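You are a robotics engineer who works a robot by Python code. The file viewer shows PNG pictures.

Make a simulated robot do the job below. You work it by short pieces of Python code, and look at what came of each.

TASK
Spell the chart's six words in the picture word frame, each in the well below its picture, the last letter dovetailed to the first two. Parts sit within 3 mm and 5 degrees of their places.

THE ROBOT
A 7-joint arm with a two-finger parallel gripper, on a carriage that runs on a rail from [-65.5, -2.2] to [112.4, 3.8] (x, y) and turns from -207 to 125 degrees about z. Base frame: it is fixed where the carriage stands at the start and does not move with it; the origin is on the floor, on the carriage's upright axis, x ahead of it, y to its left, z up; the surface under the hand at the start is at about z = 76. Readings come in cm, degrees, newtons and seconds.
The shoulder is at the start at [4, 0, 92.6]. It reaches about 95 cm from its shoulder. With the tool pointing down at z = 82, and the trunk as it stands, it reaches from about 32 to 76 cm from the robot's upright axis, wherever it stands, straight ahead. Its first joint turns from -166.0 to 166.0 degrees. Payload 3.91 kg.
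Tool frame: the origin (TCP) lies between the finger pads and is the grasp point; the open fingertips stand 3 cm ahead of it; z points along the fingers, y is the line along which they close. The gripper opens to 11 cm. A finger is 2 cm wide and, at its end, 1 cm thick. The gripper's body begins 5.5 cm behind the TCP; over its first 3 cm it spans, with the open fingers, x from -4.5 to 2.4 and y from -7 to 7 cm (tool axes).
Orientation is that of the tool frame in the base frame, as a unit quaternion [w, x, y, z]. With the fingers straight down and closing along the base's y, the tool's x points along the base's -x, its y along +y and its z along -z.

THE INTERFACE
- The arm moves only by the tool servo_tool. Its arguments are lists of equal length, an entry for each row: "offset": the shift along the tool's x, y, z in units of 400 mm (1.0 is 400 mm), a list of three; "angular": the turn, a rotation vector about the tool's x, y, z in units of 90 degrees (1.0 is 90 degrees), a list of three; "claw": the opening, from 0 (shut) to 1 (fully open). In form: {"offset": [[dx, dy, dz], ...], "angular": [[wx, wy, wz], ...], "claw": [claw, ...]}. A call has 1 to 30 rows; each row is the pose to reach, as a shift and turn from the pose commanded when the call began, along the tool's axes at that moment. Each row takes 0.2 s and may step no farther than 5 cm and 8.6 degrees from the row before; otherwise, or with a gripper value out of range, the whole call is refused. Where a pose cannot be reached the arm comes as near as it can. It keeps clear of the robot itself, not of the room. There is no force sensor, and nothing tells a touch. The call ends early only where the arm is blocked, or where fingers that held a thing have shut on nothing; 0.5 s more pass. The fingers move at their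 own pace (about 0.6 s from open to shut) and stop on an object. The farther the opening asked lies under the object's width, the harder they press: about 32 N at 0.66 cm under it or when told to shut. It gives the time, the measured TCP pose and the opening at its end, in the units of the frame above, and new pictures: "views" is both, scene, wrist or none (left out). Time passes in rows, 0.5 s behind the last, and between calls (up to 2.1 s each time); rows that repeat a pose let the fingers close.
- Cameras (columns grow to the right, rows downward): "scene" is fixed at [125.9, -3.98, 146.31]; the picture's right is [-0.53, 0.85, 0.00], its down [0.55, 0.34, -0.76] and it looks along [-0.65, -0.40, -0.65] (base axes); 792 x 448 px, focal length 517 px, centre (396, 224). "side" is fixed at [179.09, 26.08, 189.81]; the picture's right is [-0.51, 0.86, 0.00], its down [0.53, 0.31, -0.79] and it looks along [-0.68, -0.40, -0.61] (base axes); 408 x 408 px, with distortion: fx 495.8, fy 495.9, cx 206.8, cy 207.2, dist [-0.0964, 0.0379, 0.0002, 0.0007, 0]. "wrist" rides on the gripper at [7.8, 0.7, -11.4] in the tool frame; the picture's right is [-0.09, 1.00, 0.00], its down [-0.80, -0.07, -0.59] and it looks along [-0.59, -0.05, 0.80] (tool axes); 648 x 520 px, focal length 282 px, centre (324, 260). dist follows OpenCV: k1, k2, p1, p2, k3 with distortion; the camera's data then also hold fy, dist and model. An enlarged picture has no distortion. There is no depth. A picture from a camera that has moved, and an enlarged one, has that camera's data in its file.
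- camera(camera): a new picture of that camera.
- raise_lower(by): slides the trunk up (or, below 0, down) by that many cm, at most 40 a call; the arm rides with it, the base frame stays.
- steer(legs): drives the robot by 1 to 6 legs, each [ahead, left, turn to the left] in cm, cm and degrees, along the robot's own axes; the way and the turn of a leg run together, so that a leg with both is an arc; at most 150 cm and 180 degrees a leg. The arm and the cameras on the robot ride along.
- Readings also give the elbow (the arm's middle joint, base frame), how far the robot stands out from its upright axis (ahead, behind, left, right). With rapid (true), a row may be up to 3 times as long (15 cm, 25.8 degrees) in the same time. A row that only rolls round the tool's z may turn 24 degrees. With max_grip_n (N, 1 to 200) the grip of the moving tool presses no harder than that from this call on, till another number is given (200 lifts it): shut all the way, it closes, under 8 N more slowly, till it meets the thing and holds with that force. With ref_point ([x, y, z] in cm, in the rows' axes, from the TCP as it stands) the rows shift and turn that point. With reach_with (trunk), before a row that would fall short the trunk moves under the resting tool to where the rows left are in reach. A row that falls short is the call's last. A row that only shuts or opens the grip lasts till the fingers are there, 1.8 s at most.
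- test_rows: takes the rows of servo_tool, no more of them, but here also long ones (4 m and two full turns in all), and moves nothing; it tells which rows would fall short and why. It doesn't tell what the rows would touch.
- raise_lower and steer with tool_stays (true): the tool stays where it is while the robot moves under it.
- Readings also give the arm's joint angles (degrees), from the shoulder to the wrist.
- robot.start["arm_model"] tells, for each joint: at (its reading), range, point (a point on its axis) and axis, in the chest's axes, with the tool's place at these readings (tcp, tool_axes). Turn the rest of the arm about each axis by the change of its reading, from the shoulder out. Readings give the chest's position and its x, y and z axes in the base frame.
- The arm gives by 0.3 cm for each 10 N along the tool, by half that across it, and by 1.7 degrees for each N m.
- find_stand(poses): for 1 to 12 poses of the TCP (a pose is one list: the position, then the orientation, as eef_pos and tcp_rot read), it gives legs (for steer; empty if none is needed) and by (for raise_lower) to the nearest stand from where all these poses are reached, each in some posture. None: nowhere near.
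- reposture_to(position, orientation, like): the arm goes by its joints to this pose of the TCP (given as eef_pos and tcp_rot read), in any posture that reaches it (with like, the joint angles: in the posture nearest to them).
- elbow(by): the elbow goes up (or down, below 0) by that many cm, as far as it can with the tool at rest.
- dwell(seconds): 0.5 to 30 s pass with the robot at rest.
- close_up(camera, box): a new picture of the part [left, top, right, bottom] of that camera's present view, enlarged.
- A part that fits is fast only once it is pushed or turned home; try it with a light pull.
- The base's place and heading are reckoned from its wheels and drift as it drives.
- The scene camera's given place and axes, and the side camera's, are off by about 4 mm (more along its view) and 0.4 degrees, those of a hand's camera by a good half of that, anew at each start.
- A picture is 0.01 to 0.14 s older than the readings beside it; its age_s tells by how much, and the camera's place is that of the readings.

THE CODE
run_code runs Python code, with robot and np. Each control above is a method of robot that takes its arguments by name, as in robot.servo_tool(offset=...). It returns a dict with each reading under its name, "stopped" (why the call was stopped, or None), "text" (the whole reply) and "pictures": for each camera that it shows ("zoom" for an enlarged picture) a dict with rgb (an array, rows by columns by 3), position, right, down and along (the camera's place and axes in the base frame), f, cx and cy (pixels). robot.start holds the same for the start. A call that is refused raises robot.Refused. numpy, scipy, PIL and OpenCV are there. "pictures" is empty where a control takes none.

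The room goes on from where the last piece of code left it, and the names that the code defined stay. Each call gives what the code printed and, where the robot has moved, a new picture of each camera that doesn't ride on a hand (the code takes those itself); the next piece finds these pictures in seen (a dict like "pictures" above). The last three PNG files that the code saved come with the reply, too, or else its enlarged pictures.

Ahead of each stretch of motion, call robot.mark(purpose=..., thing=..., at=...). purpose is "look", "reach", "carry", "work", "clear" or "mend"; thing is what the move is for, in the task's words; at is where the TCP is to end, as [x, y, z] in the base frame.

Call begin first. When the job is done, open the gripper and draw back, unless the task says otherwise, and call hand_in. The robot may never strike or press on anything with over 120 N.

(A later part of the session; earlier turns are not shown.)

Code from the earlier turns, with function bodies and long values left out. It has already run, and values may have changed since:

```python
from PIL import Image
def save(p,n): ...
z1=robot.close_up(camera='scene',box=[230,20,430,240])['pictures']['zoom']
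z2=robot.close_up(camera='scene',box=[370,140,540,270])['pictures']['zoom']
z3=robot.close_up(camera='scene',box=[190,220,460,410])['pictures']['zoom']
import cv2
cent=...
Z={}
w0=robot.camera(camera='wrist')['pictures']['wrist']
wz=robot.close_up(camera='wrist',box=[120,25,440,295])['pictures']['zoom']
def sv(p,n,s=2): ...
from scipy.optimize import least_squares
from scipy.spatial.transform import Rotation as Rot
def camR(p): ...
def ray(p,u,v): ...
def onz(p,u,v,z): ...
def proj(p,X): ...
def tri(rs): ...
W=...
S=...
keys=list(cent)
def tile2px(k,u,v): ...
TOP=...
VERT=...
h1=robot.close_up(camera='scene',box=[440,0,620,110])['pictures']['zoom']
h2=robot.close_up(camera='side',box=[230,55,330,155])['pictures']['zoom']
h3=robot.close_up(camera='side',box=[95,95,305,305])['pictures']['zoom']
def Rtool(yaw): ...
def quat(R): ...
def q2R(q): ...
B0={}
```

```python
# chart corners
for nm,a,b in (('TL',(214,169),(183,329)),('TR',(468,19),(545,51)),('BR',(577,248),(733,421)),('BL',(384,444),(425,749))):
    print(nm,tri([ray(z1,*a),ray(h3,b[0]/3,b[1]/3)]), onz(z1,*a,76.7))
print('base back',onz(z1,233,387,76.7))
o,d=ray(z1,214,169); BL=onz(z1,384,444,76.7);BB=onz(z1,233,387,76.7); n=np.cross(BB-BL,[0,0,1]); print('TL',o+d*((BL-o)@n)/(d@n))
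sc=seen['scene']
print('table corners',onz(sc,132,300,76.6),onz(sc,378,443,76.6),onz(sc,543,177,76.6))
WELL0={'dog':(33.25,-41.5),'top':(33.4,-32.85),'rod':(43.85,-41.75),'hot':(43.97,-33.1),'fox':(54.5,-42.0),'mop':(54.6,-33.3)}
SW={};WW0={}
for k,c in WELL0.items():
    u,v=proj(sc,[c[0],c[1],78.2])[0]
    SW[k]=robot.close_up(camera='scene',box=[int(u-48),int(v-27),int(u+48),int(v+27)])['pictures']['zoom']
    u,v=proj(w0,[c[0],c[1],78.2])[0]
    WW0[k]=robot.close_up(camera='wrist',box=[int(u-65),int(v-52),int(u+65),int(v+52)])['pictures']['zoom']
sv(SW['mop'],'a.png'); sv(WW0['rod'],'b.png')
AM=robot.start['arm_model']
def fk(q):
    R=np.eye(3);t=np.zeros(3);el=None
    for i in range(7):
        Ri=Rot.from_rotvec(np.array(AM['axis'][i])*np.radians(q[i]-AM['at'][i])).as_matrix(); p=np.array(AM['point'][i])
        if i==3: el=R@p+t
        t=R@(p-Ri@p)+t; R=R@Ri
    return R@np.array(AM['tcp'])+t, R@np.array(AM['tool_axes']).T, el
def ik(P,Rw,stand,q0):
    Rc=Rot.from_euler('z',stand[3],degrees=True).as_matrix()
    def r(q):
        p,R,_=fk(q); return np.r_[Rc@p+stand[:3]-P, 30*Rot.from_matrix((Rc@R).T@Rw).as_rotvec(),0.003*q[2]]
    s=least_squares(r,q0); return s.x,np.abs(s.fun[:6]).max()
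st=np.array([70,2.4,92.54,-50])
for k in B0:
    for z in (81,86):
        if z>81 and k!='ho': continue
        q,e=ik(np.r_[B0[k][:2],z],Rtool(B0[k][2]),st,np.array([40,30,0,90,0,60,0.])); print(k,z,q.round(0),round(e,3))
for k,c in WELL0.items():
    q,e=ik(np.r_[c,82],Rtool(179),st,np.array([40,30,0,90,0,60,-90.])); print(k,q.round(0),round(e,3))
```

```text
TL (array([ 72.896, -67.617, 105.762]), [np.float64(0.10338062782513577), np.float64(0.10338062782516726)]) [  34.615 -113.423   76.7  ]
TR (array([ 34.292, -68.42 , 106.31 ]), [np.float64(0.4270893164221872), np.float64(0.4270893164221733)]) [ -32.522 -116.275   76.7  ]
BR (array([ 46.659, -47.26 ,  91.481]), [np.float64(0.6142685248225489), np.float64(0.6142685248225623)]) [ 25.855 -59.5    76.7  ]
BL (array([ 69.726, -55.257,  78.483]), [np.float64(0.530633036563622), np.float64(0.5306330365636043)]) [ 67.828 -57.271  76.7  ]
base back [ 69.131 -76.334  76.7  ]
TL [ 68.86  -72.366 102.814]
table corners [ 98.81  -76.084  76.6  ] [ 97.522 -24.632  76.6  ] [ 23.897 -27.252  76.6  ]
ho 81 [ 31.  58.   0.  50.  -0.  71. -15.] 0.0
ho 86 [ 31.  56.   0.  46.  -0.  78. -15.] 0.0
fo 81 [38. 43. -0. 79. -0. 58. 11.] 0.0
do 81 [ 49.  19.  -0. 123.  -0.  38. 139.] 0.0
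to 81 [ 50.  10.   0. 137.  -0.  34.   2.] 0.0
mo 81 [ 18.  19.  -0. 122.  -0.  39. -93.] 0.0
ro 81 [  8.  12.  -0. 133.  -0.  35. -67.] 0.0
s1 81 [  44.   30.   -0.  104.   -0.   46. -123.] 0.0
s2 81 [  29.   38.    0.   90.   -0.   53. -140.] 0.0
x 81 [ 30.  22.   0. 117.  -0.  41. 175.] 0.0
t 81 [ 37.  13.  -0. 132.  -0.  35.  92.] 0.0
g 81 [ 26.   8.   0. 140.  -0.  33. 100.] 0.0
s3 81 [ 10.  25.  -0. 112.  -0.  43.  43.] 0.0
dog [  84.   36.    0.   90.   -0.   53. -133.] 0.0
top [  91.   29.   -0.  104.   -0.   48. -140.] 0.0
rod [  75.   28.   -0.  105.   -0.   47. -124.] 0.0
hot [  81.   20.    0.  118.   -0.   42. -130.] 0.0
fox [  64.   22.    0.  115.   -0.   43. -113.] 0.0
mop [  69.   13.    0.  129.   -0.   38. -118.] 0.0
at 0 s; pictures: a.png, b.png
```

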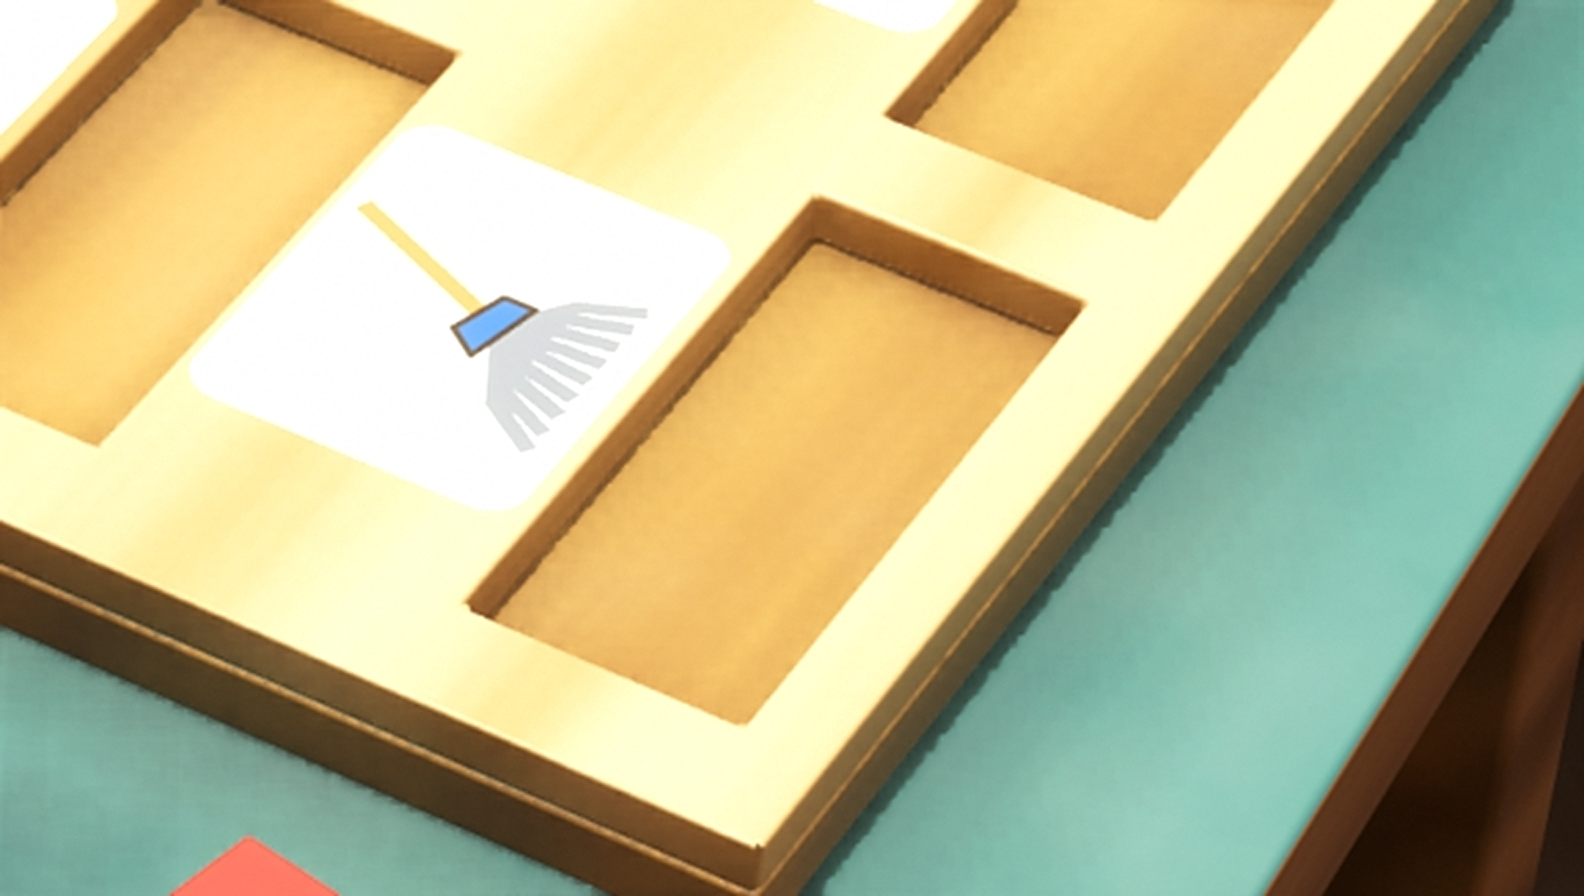

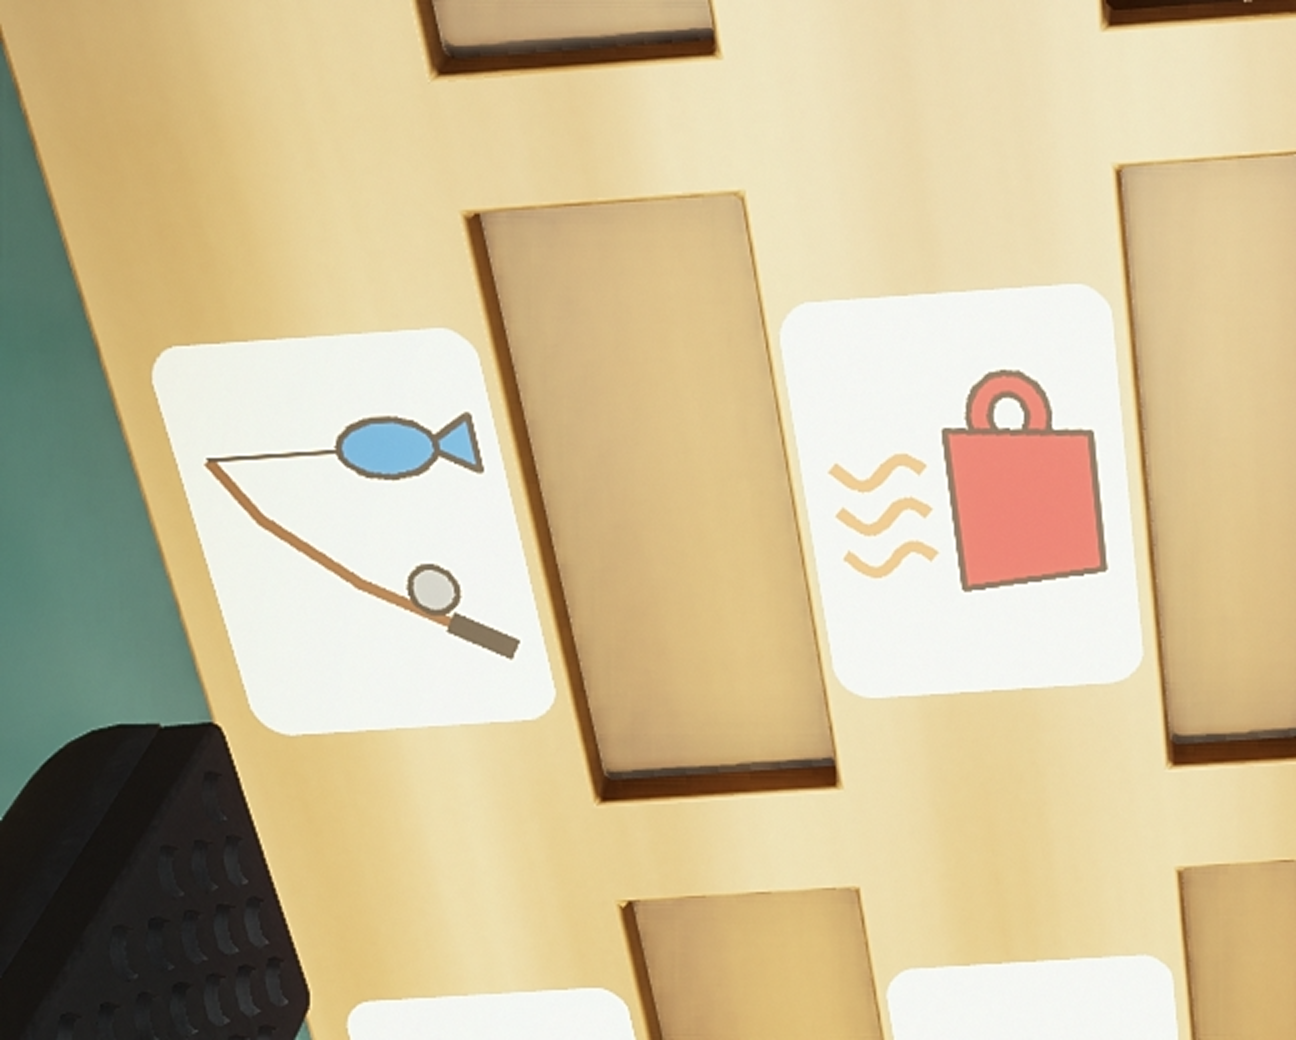

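```python
robot.mark(purpose='reach',thing='letter blocks',at=[69,-46.8,104])
r=robot.steer(legs=[[67,2.29,0],[0,0,-45]])
print(r['text']); last=r
w1=robot.camera(camera='wrist'); print(w1['text']); w1=w1['pictures']['wrist']; sv(w1,'a.png')
print({k:v for k,v in w1.items() if k!='rgb'})
```

```text
t: 5.6
eef_pos: [68.35, -46.94, 104.01]
tcp_rot: [0.0, 0.384, 0.923, 0.001]
finger_gap: 10.99
joint angles: [61.1, 10.6, 17.3, 93.4, -3.2, 76.5, -43.3]
elbow: [67.44, -11.06, 129.46]
trunk travel left (down, up): [-37.1, 21.9]
robot x, y, heading: [66.46, 2.01, -45.2]
stands out: [54.0, 113.0, 56.9, 120.2]
chest position: [66.56, 2.2, 92.61]
chest axes: [[0.7057, -0.7085, 0.0001], [0.7085, 0.7057, 0.0001], [-0.0001, 0.0, 1.0]]
taken
{'position': array([ 63.55, -40.93, 115.58]), 'right': array([0.767, 0.642, 0.002]), 'down': array([ 0.515, -0.618,  0.595]), 'along': array([ 0.383, -0.455, -0.804]), 'f': 281.9, 'cx': 324.0, 'cy': 260.0, 'age_s': 0.04}
at 6 s; pictures: scene, side, a.png
```

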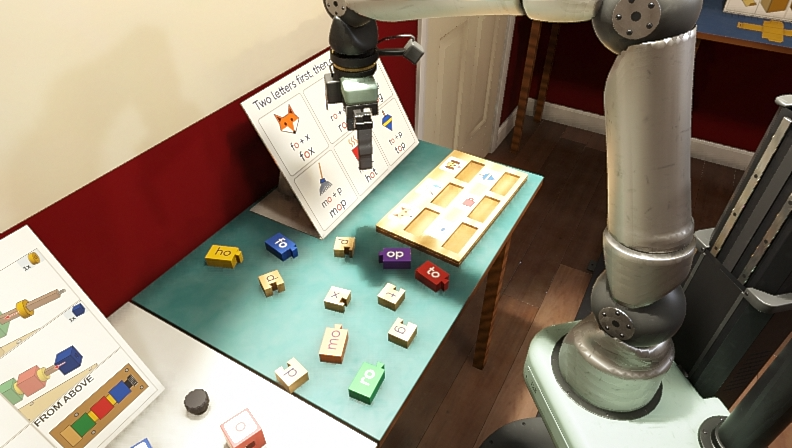

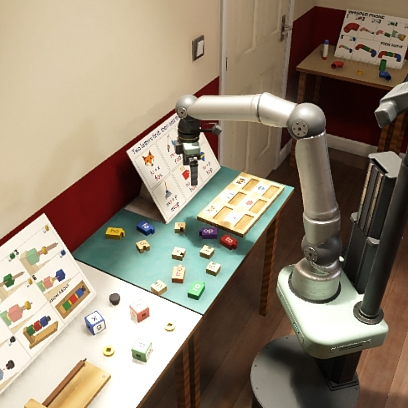

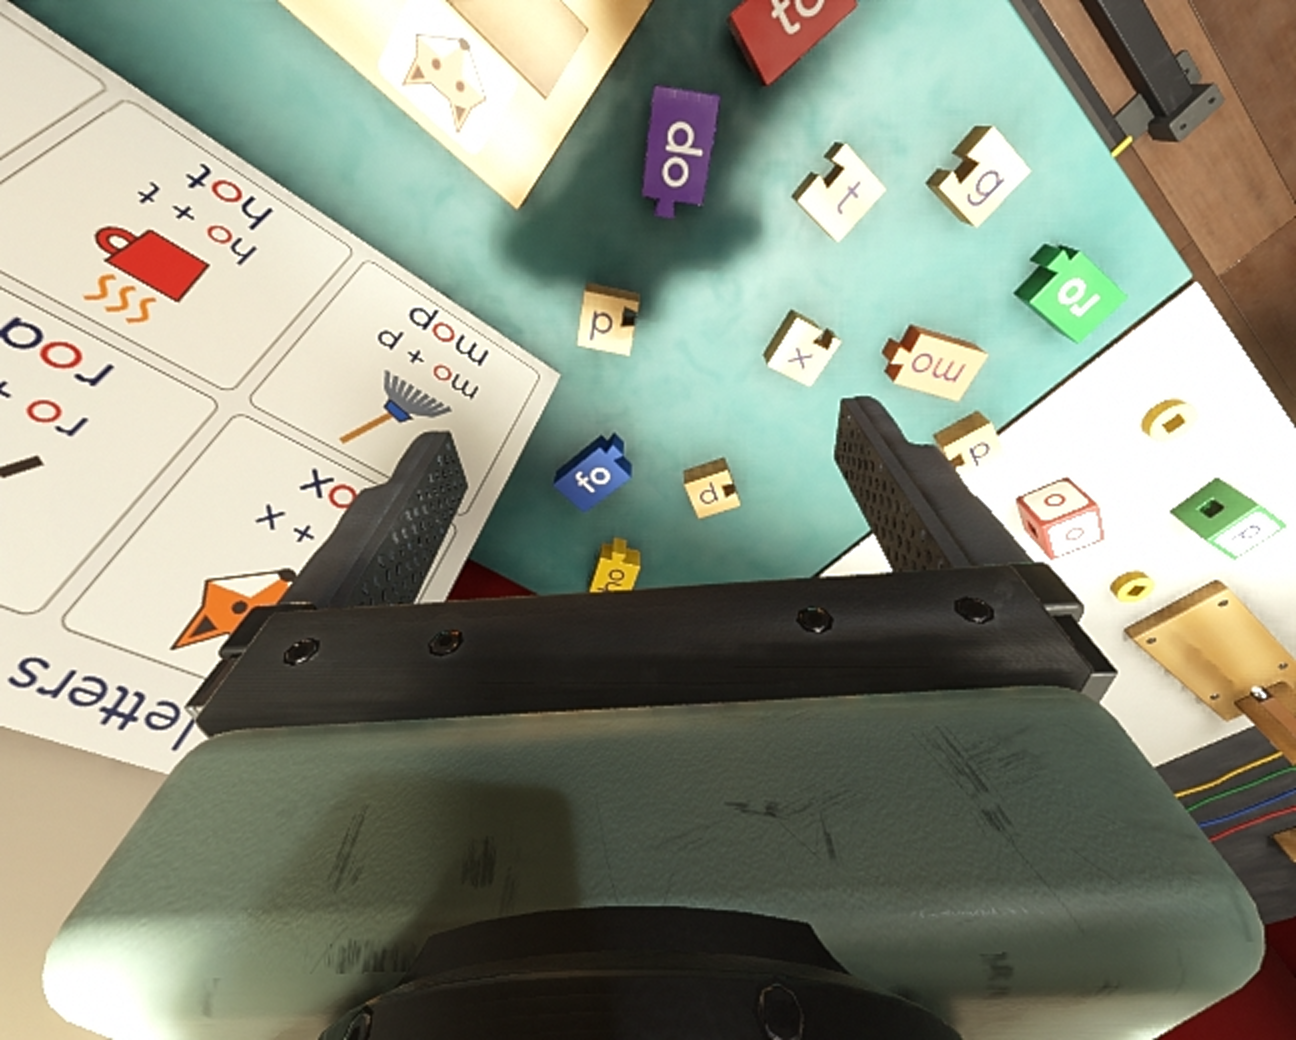

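```python
from scipy.ndimage import map_coordinates, gaussian_filter1d, gaussian_filter
PAR={};PRI={}
def addp(n,v,s,m=None):
    PAR[n]=np.array(v,float); PRI[n]=(np.array(v if m is None else m,float),np.ones(len(v))*np.array(s,float))
def rv(d): return cv2.Rodrigues(np.radians(np.array(d,float)))[0]
def Rz(a):
    a=np.radians(a);c,s=np.cos(a),np.sin(a);return np.array([[c,-s,0],[s,c,0],[0,0,1.]])
def ortho(R):
    U,_,V=np.linalg.svd(R);return U@V
Rt0=q2R(robot.start['tcp_rot']); RC0=ortho(Rtool(180).T@camR(w0).T)
addp('wc',[7.7,0.77,-11.5,0,0,0],[.25,.25,.25,.3,.3,.3])
RS0=ortho(camR(z3).T); PS0=z3['position']
addp('sc',[0]*6,[1.5,1.5,.6,.5,.5,.8])
addp('zt',[76.7],[1.])
addp('bd',[5.15,3.56,3.55,2.1],[.1]*4)   # L long, L short, W, H
addp('tail',[.4,.59,.89,.48,.65,.89,.36],[.05]*7)
addp('fd',[8.78,3.68,10.6,8.68,.7,.7],[.1,.1,.1,.1,.2,.2]) # wellL, wellW, pitchx, pitchy, floor h, depth
addp('fo',[16.67,-7.26,11.55],[.3]*3)
addp('frame',[43.92,-37.43,178.7],[2,2,2])
OFF={'ho':1,'t':1,'fo':2,'x':2,'do':-1,'g':-1,'ro':-2,'s1':-2,'to':0,'mo':0,'s2':0,'s3':0}
WIDX={'fox':(-1,.5),'rod':(0,.5),'dog':(1,.5),'mop':(-1,-.5),'hot':(0,-.5),'top':(1,-.5)}
for k in B0: addp('T_'+k,B0[k],[2,2,3])
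def islong(k): return k[-1]=='o'
def poly(k,P):
    L,S_,W_,H=P['bd']; n,t,l,m,d,dl,o=P['tail']; o=o*OFF[k]; w=W_/2
    if islong(k):
        h=L/2; return np.array([(-h,-w),(h,-w),(h,o-n),(h+l,o-t),(h+l,o+t),(h,o+n),(h,w),(-h,w)])
    h=S_/2; return np.array([(-h,-w),(h,-w),(h,w),(-h,w),(-h,o+m),(-h+dl,o+d),(-h+dl,o-d),(-h,o-m)])
ST={}  # stations
def toolpose(s,P):
    d=P['st%d'%s]; return ST[s]['p']+d[:3], rv(d[3:])@ST[s]['R']
def campose(cam,s,P):
    if cam=='scene':
        d=P['sc']; return PS0+d[:3], rv(d[3:])@RS0
    p,R=toolpose(s,P); d=P['wc']; return p+R@d[:3], R@rv(d[3:])@RC0
def framepose(n,P):
    f=P[n]; return np.array([f[0],f[1],P['zt'][0]]),Rz(f[2])
FLIP={}
RX=np.diag([1.,-1,-1])
def objpose(n,s,P):
    # origin at the bottom centre
    if n.startswith('frame'): return framepose(n,P)
    v=P[n]
    if n[0]=='T': return np.array([v[0],v[1],P['zt'][0]]),Rz(v[2])
    if n[0]=='W': return np.array([v[0],v[1],P['zt'][0]+P['fd'][4]+v[3]]),Rz(v[2])@rv([v[4],v[5],0])
    if n[0]=='H':
        p,R=toolpose(s,P); return p+R@v[:3], R@rv(v[3:])@RX@Rz(FLIP[n])
def kind(n): return n.split('_')[1]
UP=np.array([0,0,1.])
def prism_edges(pl,z0,z1):
    # rows: a,b,n1,n2,convex flag ; polygon has material on its left
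    n=len(pl); a=np.c_[pl,np.zeros(n)]; b=np.roll(a,-1,0); d=b-a; d/=np.linalg.norm(d,axis=1)[:,None]
    no=np.c_[d[:,1],-d[:,0],np.zeros(n)]; pn=np.roll(no,1,0); cv_=(pn[:,0]*no[:,1]-pn[:,1]*no[:,0]>0)*1.
    U=np.tile(UP,(n,1))
    return np.vstack([np.c_[a+UP*z1,b+UP*z1,U,no,np.ones(n)],np.c_[a+UP*z0,a+UP*z1,pn,no,cv_],np.c_[a+UP*z0,b+UP*z0,-U,no,np.ones(n)]])
def wellpoly(w,P):
    L,W_,px,py,_,_=P['fd']; i,j=WIDX[w]; return np.array([(-L/2,-W_/2),(-L/2,W_/2),(L/2,W_/2),(L/2,-W_/2)])+[i*px,j*py]
def local_edges(n,P):
    if n.startswith('frame'):
        h,d=P['fd'][4:6]; a,y0,y1=P['fo']
        return np.vstack([prism_edges(wellpoly(w,P),h,h+d) for w in WIDX]+[prism_edges(np.array([(-a,y0),(a,y0),(a,y1),(-a,y1)]),0,h+d)])
    return prism_edges(poly(kind(n),P),0,P['bd'][3])
def etype(n,i): return (i%12)//4 if n.startswith('frame') else i//8
BEV=0.04
def cam_edges(n,cam,s,P):
    E=local_edges(n,P); po,Ro=objpose(n,s,P); pc,Rc=campose(cam,s,P)
    c=Ro.T@(pc-po); a,b,n1,n2,cv_=E[:,:3],E[:,3:6],E[:,6:9],E[:,9:12],E[:,12]
    v=c-(a+b)/2; v/=np.linalg.norm(v,axis=1)[:,None]
    f1=(v*n1).sum(1);f2=(v*n2).sum(1)
    m=n1+n2; ax=-m/(1+(n1*n2).sum(1))[:,None]; m/=np.linalg.norm(m,axis=1)[:,None]
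    q=np.cross(b-a,v); q/=np.linalg.norm(q,axis=1)[:,None]; q*=np.sign((q*m).sum(1))[:,None]
    sil=(f1*f2<0)
    sh=BEV*(ax+np.where(sil[:,None],q,m))*cv_[:,None]
    M=Rc.T@Ro
    return (a+sh-c)@M.T,(b+sh-c)@M.T,E,f1,f2
def inpoly(pl,x,y):
    r=np.zeros(x.shape,bool)
    for (x1,y1),(x2,y2) in zip(pl,np.roll(pl,-1,0)):
        if y1!=y2: r^=((y1>y)!=(y2>y))&(x<(x2-x1)*(y-y1)/(y2-y1)+x1)
    return r
def inside(n,s,X,P):
    po,Ro=objpose(n,s,P); Y=(X-po)@Ro; x,y,z=Y[...,0],Y[...,1],Y[...,2]
    if n.startswith('frame'):
        L,W_,px,py,h,d=P['fd'];a,y0,y1=P['fo']
        r=(abs(x)<a)&(y>y0)&(y<y1)&(z<h+d)
        for i,j in WIDX.values(): r&=~((abs(x-i*px)<L/2)&(abs(y-j*py)<W_/2)&(z>h))
        return r
    bb=(abs(x)<3.6)&(abs(y)<1.9)&(z>0)&(z<P['bd'][3])
    if bb.any(): bb[bb]=inpoly(poly(kind(n),P),x[bb],y[bb])
    return bb
def handocc(s,X,pc,P):
    p,R=toolpose(s,P); A=(X-p)@R; D=(pc-p)@R-A; g=ST[s]['gap']/2; occ=np.zeros(len(X),bool)
    for lo,hi in (((-1.2,g-.05,-6),(1.2,g+2,3.15)),((-1.2,-g-2,-6),(1.2,-g+.05,3.15)),((-2.6,-7.2,-12),(2.6,7.2,-5.3)),((-4.7,-2,-10),(0,2,-5.3)),((-4.5,-4.5,-26),(4.5,4.5,-13))):
        t1=(np.array(lo)-A)/D;t2=(np.array(hi)-A)/D
        tn=np.minimum(t1,t2).max(1);tf=np.maximum(t1,t2).min(1); occ|=(tn<tf)&(tf>0)&(tn<1)
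    return occ
def pix(im,C): return np.stack([im['cx']+im['f']*C[...,0]/C[...,2],im['cy']+im['f']*C[...,1]/C[...,2]],-1)
def samples(im,cam,s,n,P,types=(0,1,2)):
    A,B,E,f1,f2=cam_edges(n,cam,s,P); po,Ro=objpose(n,s,P); pc,Rc=campose(cam,s,P); out=[]; Hh,Ww=im['rgb'].shape[:2]
    for i in range(len(E)):
        if etype(n,i) not in types or max(f1[i],f2[i])<0.05 or A[i,2]<1 or B[i,2]<1 or E[i,12]==0: continue
        if etype(n,i)>0 and max(f1[i],f2[i])<0.12: continue
        ln=np.linalg.norm(E[i,3:6]-E[i,:3]); N=int(np.clip(ln/0.05,10,70)); t=np.linspace(.1/ln,1-.1/ln,N)[:,None]
        C=A[i]+t*(B[i]-A[i]); uv=pix(im,C); ok=(uv[:,0]>8)&(uv[:,0]<Ww-8)&(uv[:,1]>8)&(uv[:,1]<Hh-8)
        if ok.sum()<6: continue
        X=(E[i,:3]+t*(E[i,3:6]-E[i,:3])+0.02*(E[i,6:9]+(E[i,9:12])) + (0.05*UP if etype(n,i)==2 else 0))@Ro.T+po
        D=pc-X; D/=np.linalg.norm(D,axis=1)[:,None]
        XX=X[:,None]+D[:,None]*np.r_[np.arange(.05,1,.06),np.arange(1,16,.15)][None,:,None]
        for m in ST[s]['objs']:
            if m.startswith('frame') or np.linalg.norm(objpose(m,s,P)[0]-X.mean(0))<20: ok&=~inside(m,s,XX,P).any(1)
        ok&=~handocc(s,X,pc,P)
        if ok.sum()<6: continue
        uv=uv[ok]; d=uv[-1]-uv[0]
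        if np.linalg.norm(d)<10: continue
        d/=np.linalg.norm(d)
        out.append(dict(i=i,uv=uv,nrm=np.array([-d[1],d[0]]),sc=im['f']/C[ok,2].mean(),sil=f1[i]*f2[i]<0,graz=min(abs(f1[i]),abs(f2[i]))))
    return out
def grads(im):
    if 'gx' not in im:
        I=cv2.GaussianBlur(np.sqrt(im['rgb'].astype(np.float32)+8)*16,(0,0),0.9)
        im['gx']=cv2.Sobel(I,-1,1,0)/8; im['gy']=cv2.Sobel(I,-1,0,1)/8
    return im['gx'],im['gy']
def gsamp(im,uv,nrm):
    gx,gy=grads(im); mx=(uv[...,0]-.5).astype(np.float32);my=(uv[...,1]-.5).astype(np.float32)
    return cv2.remap(gx,mx,my,cv2.INTER_LINEAR)*nrm[0]+cv2.remap(gy,mx,my,cv2.INTER_LINEAR)*nrm[1]
def coarse(im,S_,rad,n):
    sc_=np.mean([e['sc'] for e in S_]); r=rad*sc_; g=np.arange(-r,r+1,max(1.5,r/35)); sh=np.stack(np.meshgrid(g,g),-1).reshape(-1,2); tot=0
    for e in S_:
        if etype(n,e['i'])==2: continue
        G=np.linalg.norm(gsamp(im,e['uv'][None,::2]+sh[:,None],e['nrm']),axis=-1); tot=tot+np.sqrt(np.minimum(G,30)).sum(1)
    return sh[np.argmax(tot)]
OBS={}
def detect(im,cam,s,n,rad=0,win=.1,types=(0,1,2),tag='',P=PAR):
    S_=samples(im,cam,s,n,P,types); rows=[]; key=(cam,s,n,tag); OBS.pop(key,None)
    if not S_: return
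    sh=coarse(im,S_,rad,n) if rad else np.zeros(2)
    for e in S_:
        uv=e['uv']+sh; w=max(win*e['sc'],2.5); o=np.arange(-w,w+.01,.25); t=np.linalg.norm(uv-uv[0],axis=1); t/=t[-1]
        G=gsamp(im,uv[:,None]+o[None,:,None]*e['nrm'],e['nrm']); G=np.linalg.norm(gaussian_filter1d(G,1,axis=0),axis=-1)**.7
        K=len(o); a,b=np.meshgrid(np.arange(K),np.arange(K),indexing='ij')
        idx=np.rint(a[...,None]+(b-a)[...,None]*t).astype(int); sco=G[np.arange(len(t)),idx].mean(-1)
        sw=sco*(1-.25*((o[a]**2+o[b]**2)/2/w**2)); ia,ib=np.unravel_index(np.argmax(sw),sw.shape)
        if min(ia,ib)==0 or max(ia,ib)==K-1 or sco[ia,ib]<3.0**.7: continue
        p1=uv[0]+o[ia]*e['nrm'];p2=uv[-1]+o[ib]*e['nrm']; ty=etype(n,e['i'])
        sig=np.hypot([.012,.02,.03][ty]*(1 if e['sil'] or ty else 1.3),.35/e['sc'])*(1.5 if len(t)<20 else 1)*(2 if e['graz']<.05 else 1)
        rows.append([e['i'],(p1[0]-im['cx'])/im['f'],(p1[1]-im['cy'])/im['f'],(p2[0]-im['cx'])/im['f'],(p2[1]-im['cy'])/im['f'],sig,im['f']/e['sc']])
    if rows: OBS[key]=(np.array(rows),im)
def ores(key,P,raw=False):
    cam,s,n,_=key; O=OBS[key][0]; A,B,*_=cam_edges(n,cam,s,P); i=O[:,0].astype(int); l=np.cross(A[i],B[i]); l/=np.linalg.norm(l[:,:2],axis=1)[:,None]
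    r=np.stack([l[:,0]*O[:,1]+l[:,1]*O[:,2]+l[:,2],l[:,0]*O[:,3]+l[:,1]*O[:,4]+l[:,2]],1)*O[:,6:7]
    return r if raw else (r/O[:,5:6]).ravel()
def deps(key):
    cam,s,n,_=key; d={n,'zt'}|({'sc'} if cam=='scene' else {'wc','st%d'%s})
    d|={'fd','fo'} if n.startswith('frame') else {'bd','tail'}
    if n[0]=='H': d.add('st%d'%s)
    if n[0]=='W': d.add('fd')
    return d
EXTRA={}
COV={}
def solve(free=None,it=6,keys_=None,verbose=True):
    free=list(PAR) if free is None else list(free); ix={};c=0
    for n in free: ix[n]=slice(c,c+len(PAR[n])); c+=len(PAR[n])
    terms=[(deps(k),(lambda P,k=k:ores(k,P)),True) for k in (OBS if keys_ is None else keys_)]+[(set(d),f,False) for d,f in EXTRA.values()]
    terms=[t for t in terms if t[0]&set(free)]
    for _ in range(it):
        Hs=np.zeros((c,c));g=np.zeros(c);allr=[]
        for n in free:
            m,s_=PRI[n]; Hs[ix[n],ix[n]]+=np.diag(1/s_**2); g[ix[n]]+=(PAR[n]-m)/s_**2
        for d,f,rob in terms:
            r=f(PAR); cols=[];J=[]
            for n in d:
                if n in ix:
                    for j in range(len(PAR[n])):
                        PAR[n][j]+=1e-5; J.append((f(PAR)-r)/1e-5); PAR[n][j]-=1e-5; cols.append(ix[n].start+j)
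            J=np.array(J).T; w=1/(1+(r/2.5)**2) if rob else np.ones(len(r))
            if rob: allr.append(r)
            Hs[np.ix_(cols,cols)]+=J.T@(J*w[:,None]); g[cols]+=J.T@(w*r)
        dx=-np.linalg.solve(Hs,g)
        for n in free: PAR[n]+=dx[ix[n]]
        if abs(dx).max()<2e-3: break
    sd=np.sqrt(np.diag(np.linalg.inv(Hs)))
    for n in free: COV[n]=sd[ix[n]]
    r=np.concatenate(allr)
    if verbose: print('n',len(r),'med|r| %.2f'%np.median(abs(r)),'out>3: %.2f'%(abs(r)>3).mean(),'step %.4f'%abs(dx).max())
def overlay(im,scale=2):
    I=cv2.resize(im['rgb'],None,fx=scale,fy=scale,interpolation=cv2.INTER_CUBIC)
    for key,(O,im2) in OBS.items():
        if im2 is not im: continue
        cam,s,n,_=key
        for e in samples(im,cam,s,n,PAR):
            for q in e['uv'][::2]: cv2.circle(I,tuple(int(x) for x in (q*scale-.5)*16),16,(255,0,0),-1,cv2.LINE_AA,4)
        for o in O:
            for q in (o[1:3],o[3:5]): cv2.circle(I,tuple(int(x) for x in ((q*im['f']+[im['cx'],im['cy']])*scale-.5)*16),48,(0,0,255),1,cv2.LINE_AA,4)
    return I
OBJS=['frame']+['T_'+k for k in B0]
def station(r,sig=(.04,.04,.04,.1,.1,.1)):
    s=len(ST); ST[s]=dict(p=np.array(r['eef_pos'],float),R=q2R(r['tcp_rot']),gap=r['finger_gap'],objs=list(OBJS),r={k:v for k,v in r.items() if k!='pictures'}); addp('st%d'%s,[0]*6,sig); return s
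FULL={'scene':dict(f=517.07,cx=396,cy=224,w=792,h=448),'wrist':dict(f=281.9,cx=324,cy=260,w=648,h=520)}
def zoom(cam,s,X,margin=1.):
    pc,Rc=campose(cam,s,PAR); C=(np.atleast_2d(X)-pc)@Rc; F=FULL[cam]
    if C[:,2].min()<1: return None
    uv=pix(F,C); m=margin*F['f']/C[:,2].mean(); lo=np.maximum(uv.min(0)-m,0); hi=np.minimum(uv.max(0)+m,[F['w'],F['h']])
    if (hi-lo).min()<12: return None
    c=(lo+hi)/2; hw=np.maximum((hi-lo)/2,np.array([F['w'],F['h']])/12.); c=np.clip(c,hw,np.array([F['w'],F['h']])-hw)
    return robot.close_up(camera=cam,box=[int(round(v)) for v in np.r_[c-hw,c+hw]])['pictures']['zoom']
def objpts(n,s):
    po,Ro=objpose(n,s,PAR); return local_edges(n,PAR)[:,:3]@Ro.T+po
FR='frame'
def wellpts(w):
    po,Ro=framepose(FR,PAR); return np.c_[wellpoly(w,PAR),np.ones(4)*PAR['fd'][4:6].sum()]@Ro.T+po
s0=station(robot.start,(1,1,.05,.1,.1,.6)); s1=station(last)
import time; t0=time.time()
for k in B0: detect(Z[k],'scene',0,'T_'+k,rad=.3,win=.12)
for w in WIDX:
    detect(SW[w],'scene',0,'frame',rad=.6,win=.15,tag=w,types=(0,)); detect(WW0[w],'wrist',0,'frame',rad=.6,win=.15,tag=w,types=(0,))
W1={}
for k in B0:
    im=zoom('wrist',1,objpts('T_'+k,1),1.5)
    if im is not None and k not in ('s3','ho'): W1[k]=im; detect(im,'wrist',1,'T_'+k,rad=1.5,win=.15)
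W1['fox']=zoom('wrist',1,np.vstack([wellpts('fox'),[60.5,-49.4,78]]),1.5); detect(W1['fox'],'wrist',1,'frame',rad=1.2,win=.2,types=(0,))
print(time.time()-t0)
solve(it=10)
for n in ('wc','sc','zt','bd','tail','fd','fo','frame','st0','st1'): print(n,PAR[n],COV[n])
def mosaic(ims,cols,name,scale=1):
    T=[overlay(i,scale) for i in ims]; h=max(t.shape[0] for t in T);w=max(t.shape[1] for t in T)
    T=[np.pad(t,((0,h-t.shape[0]),(0,w-t.shape[1]),(0,0))) for t in T]
    while len(T)%cols: T.append(T[0]*0)
    Image.fromarray(np.vstack([np.hstack(T[i:i+cols]) for i in range(0,len(T),cols)])).save(name)
mosaic(list(W1.values())[:6],3,'a.png',.8); mosaic(list(W1.values())[6:],3,'b.png',.8); mosaic([SW['mop'],SW['dog'],WW0['rod'],WW0['top']],2,'c.png')
print(time.time()-t0)
```

```text
7.556325674057007
n 978 med|r| 0.40 out>3: 0.01 step 0.0019
wc [  7.733   0.792 -11.654   0.056  -0.016  -0.001] [0.223 0.223 0.225 0.078 0.079 0.253]
sc [-0.45  -0.662 -0.793  0.177  0.044  0.023] [0.391 0.39  0.261 0.019 0.024 0.261]
zt [76.438] [0.295]
bd [5.109 3.547 3.541 2.117] [0.024 0.017 0.016 0.012]
tail [0.398 0.605 0.885 0.449 0.649 0.89  0.343] [0.007 0.005 0.006 0.004 0.007 0.006 0.003]
fd [ 8.867  3.709 10.641  8.663  0.849  0.849] [0.04  0.017 0.048 0.039 0.142 0.142]
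fo [16.759 -7.261 11.6  ] [0.076 0.033 0.053]
frame [ 44.219 -37.74  178.904] [0.248 0.248 0.262]
st0 [ 0.251 -0.441 -0.007  0.057  0.053 -0.132] [0.243 0.243 0.036 0.077 0.077 0.1  ]
st1 [ 0.     0.002  0.008 -0.083  0.008  0.003] [0.04  0.04  0.033 0.076 0.077 0.097]
11.093816995620728
at 6 s; pictures: a.png, b.png, c.png
```

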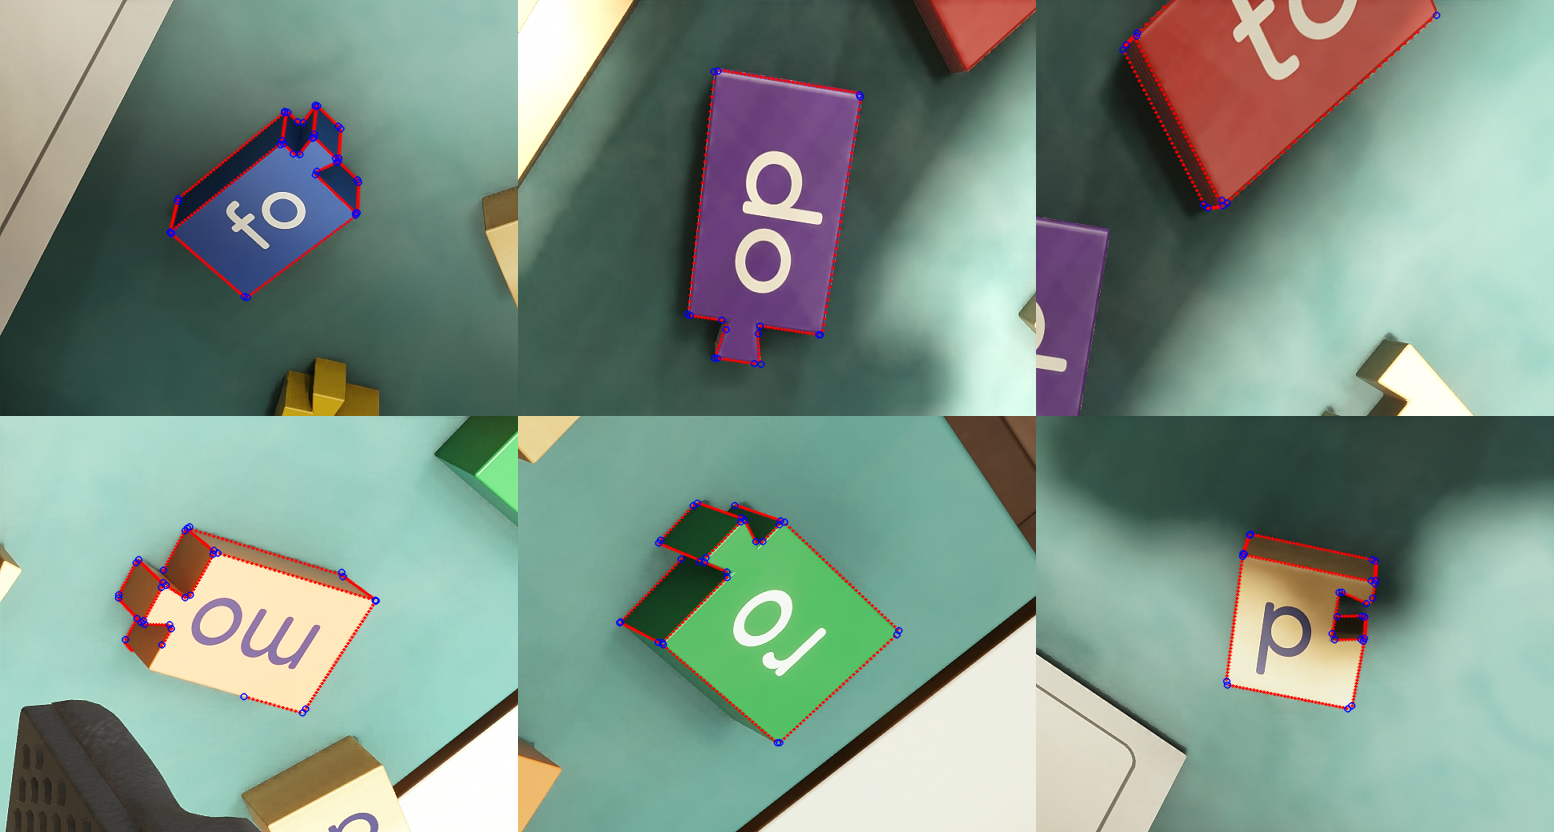

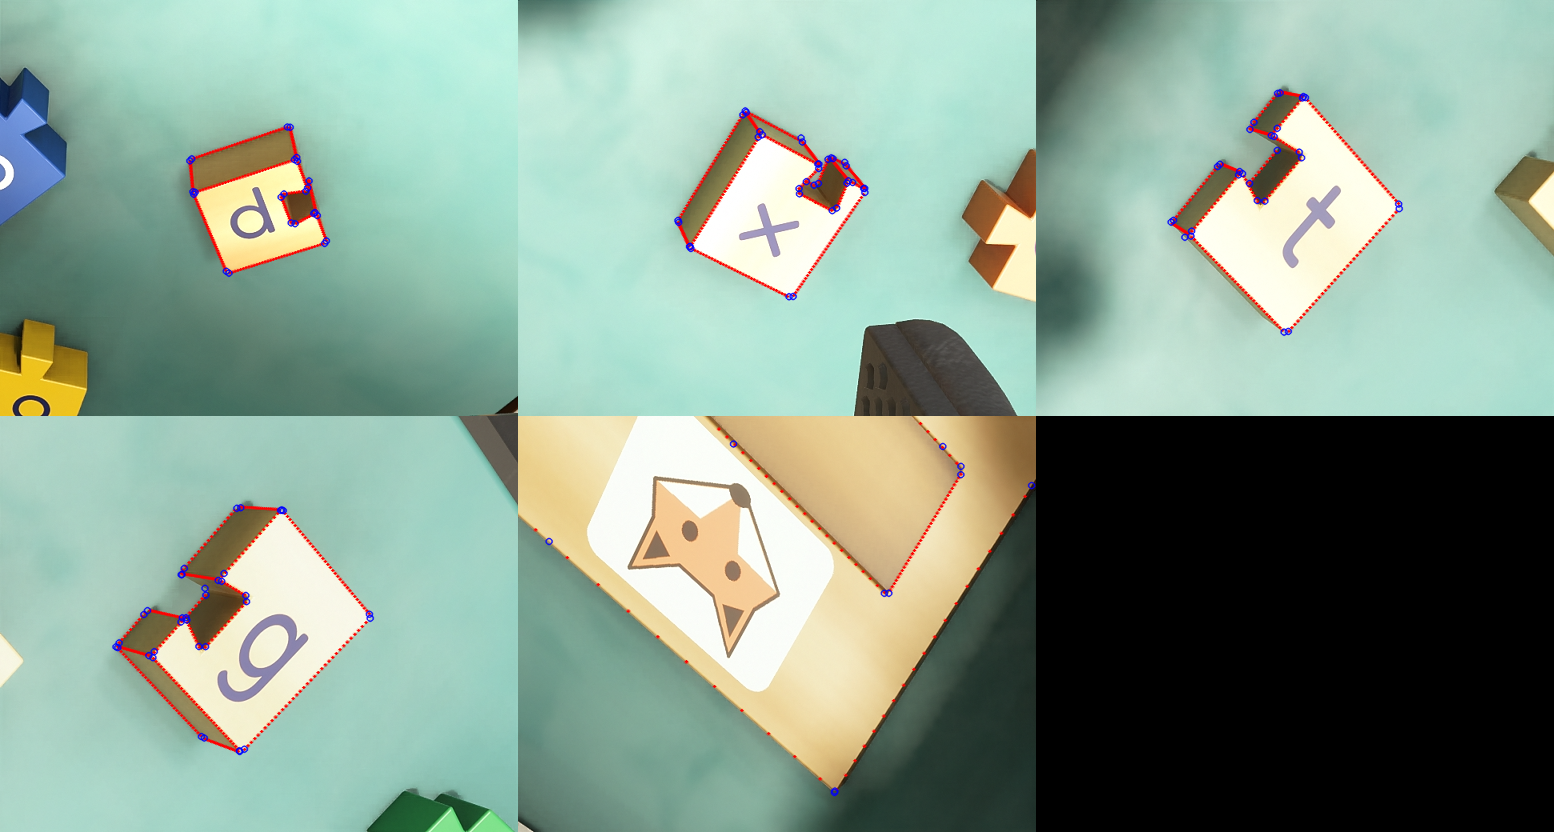

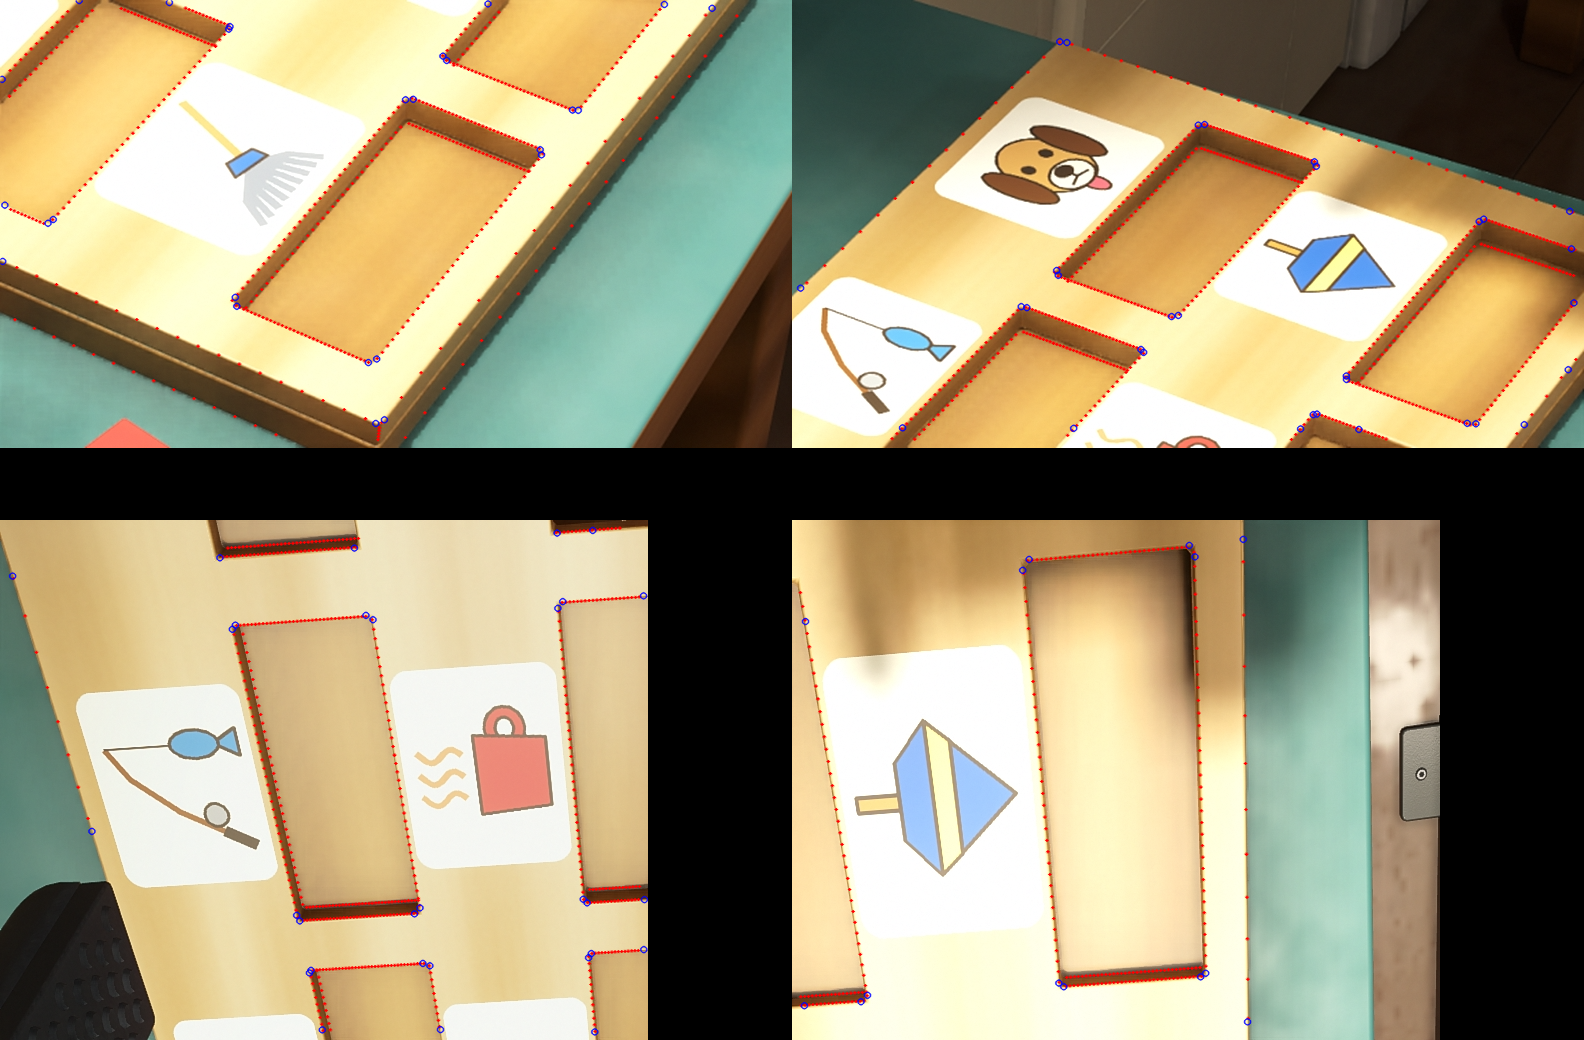

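```python
for w in WIDX:
    detect(SW[w],'scene',0,'frame',win=.1,tag=w,types=(0,2))
solve()
for n in ('wc','sc','zt','bd','tail','fd'): print(n,PAR[n],COV[n])
fl=robot.close_up(camera='wrist',box=[130,205,292,335])['pictures']['zoom']
fr=robot.close_up(camera='wrist',box=[360,190,522,320])['pictures']['zoom']
hs=robot.close_up(camera='scene',box=[270,60,470,175])['pictures']['zoom']
def drawpts(im,cam,s,Xt,scale=2):
    p,R=toolpose(s,PAR); pc,Rc=campose(cam,s,PAR); I=cv2.resize((255*(im['rgb']/255.)**.6).astype(np.uint8),None,fx=scale,fy=scale,interpolation=cv2.INTER_CUBIC)
    for q in pix(im,(np.array(Xt)@R.T+p-pc)@Rc): cv2.circle(I,tuple(int(x) for x in q*scale),3,(255,0,0),-1)
    return I
Xt=[(x,y,z) for x in (-1,1) for y in (-5.5,5.5) for z in (3,2,1,0,-1,-2)]+[(x,y,z) for x in (-2.4,2.4) for y in (-7,-6,6,7) for z in (-5.5,-8.5)]
for im,c,n in ((fl,'wrist','a'),(fr,'wrist','b'),(hs,'scene','c')): Image.fromarray(drawpts(im,c,1,Xt)).save(n+'.png')
```

```text
n 1068 med|r| 0.39 out>3: 0.00 step 0.0010
wc [  7.73    0.793 -11.656   0.062  -0.006  -0.002] [0.223 0.223 0.225 0.077 0.078 0.253]
sc [-0.467 -0.671 -0.808  0.177  0.047  0.022] [0.391 0.389 0.261 0.018 0.022 0.261]
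zt [76.444] [0.295]
bd [5.108 3.546 3.54  2.116] [0.024 0.016 0.016 0.012]
tail [0.398 0.605 0.885 0.449 0.649 0.89  0.343] [0.007 0.005 0.006 0.004 0.007 0.006 0.003]
fd [ 8.87   3.705 10.639  8.666  0.879  0.821] [0.04  0.017 0.048 0.039 0.014 0.008]
at 6 s; pictures: a.png, b.png, c.png
```

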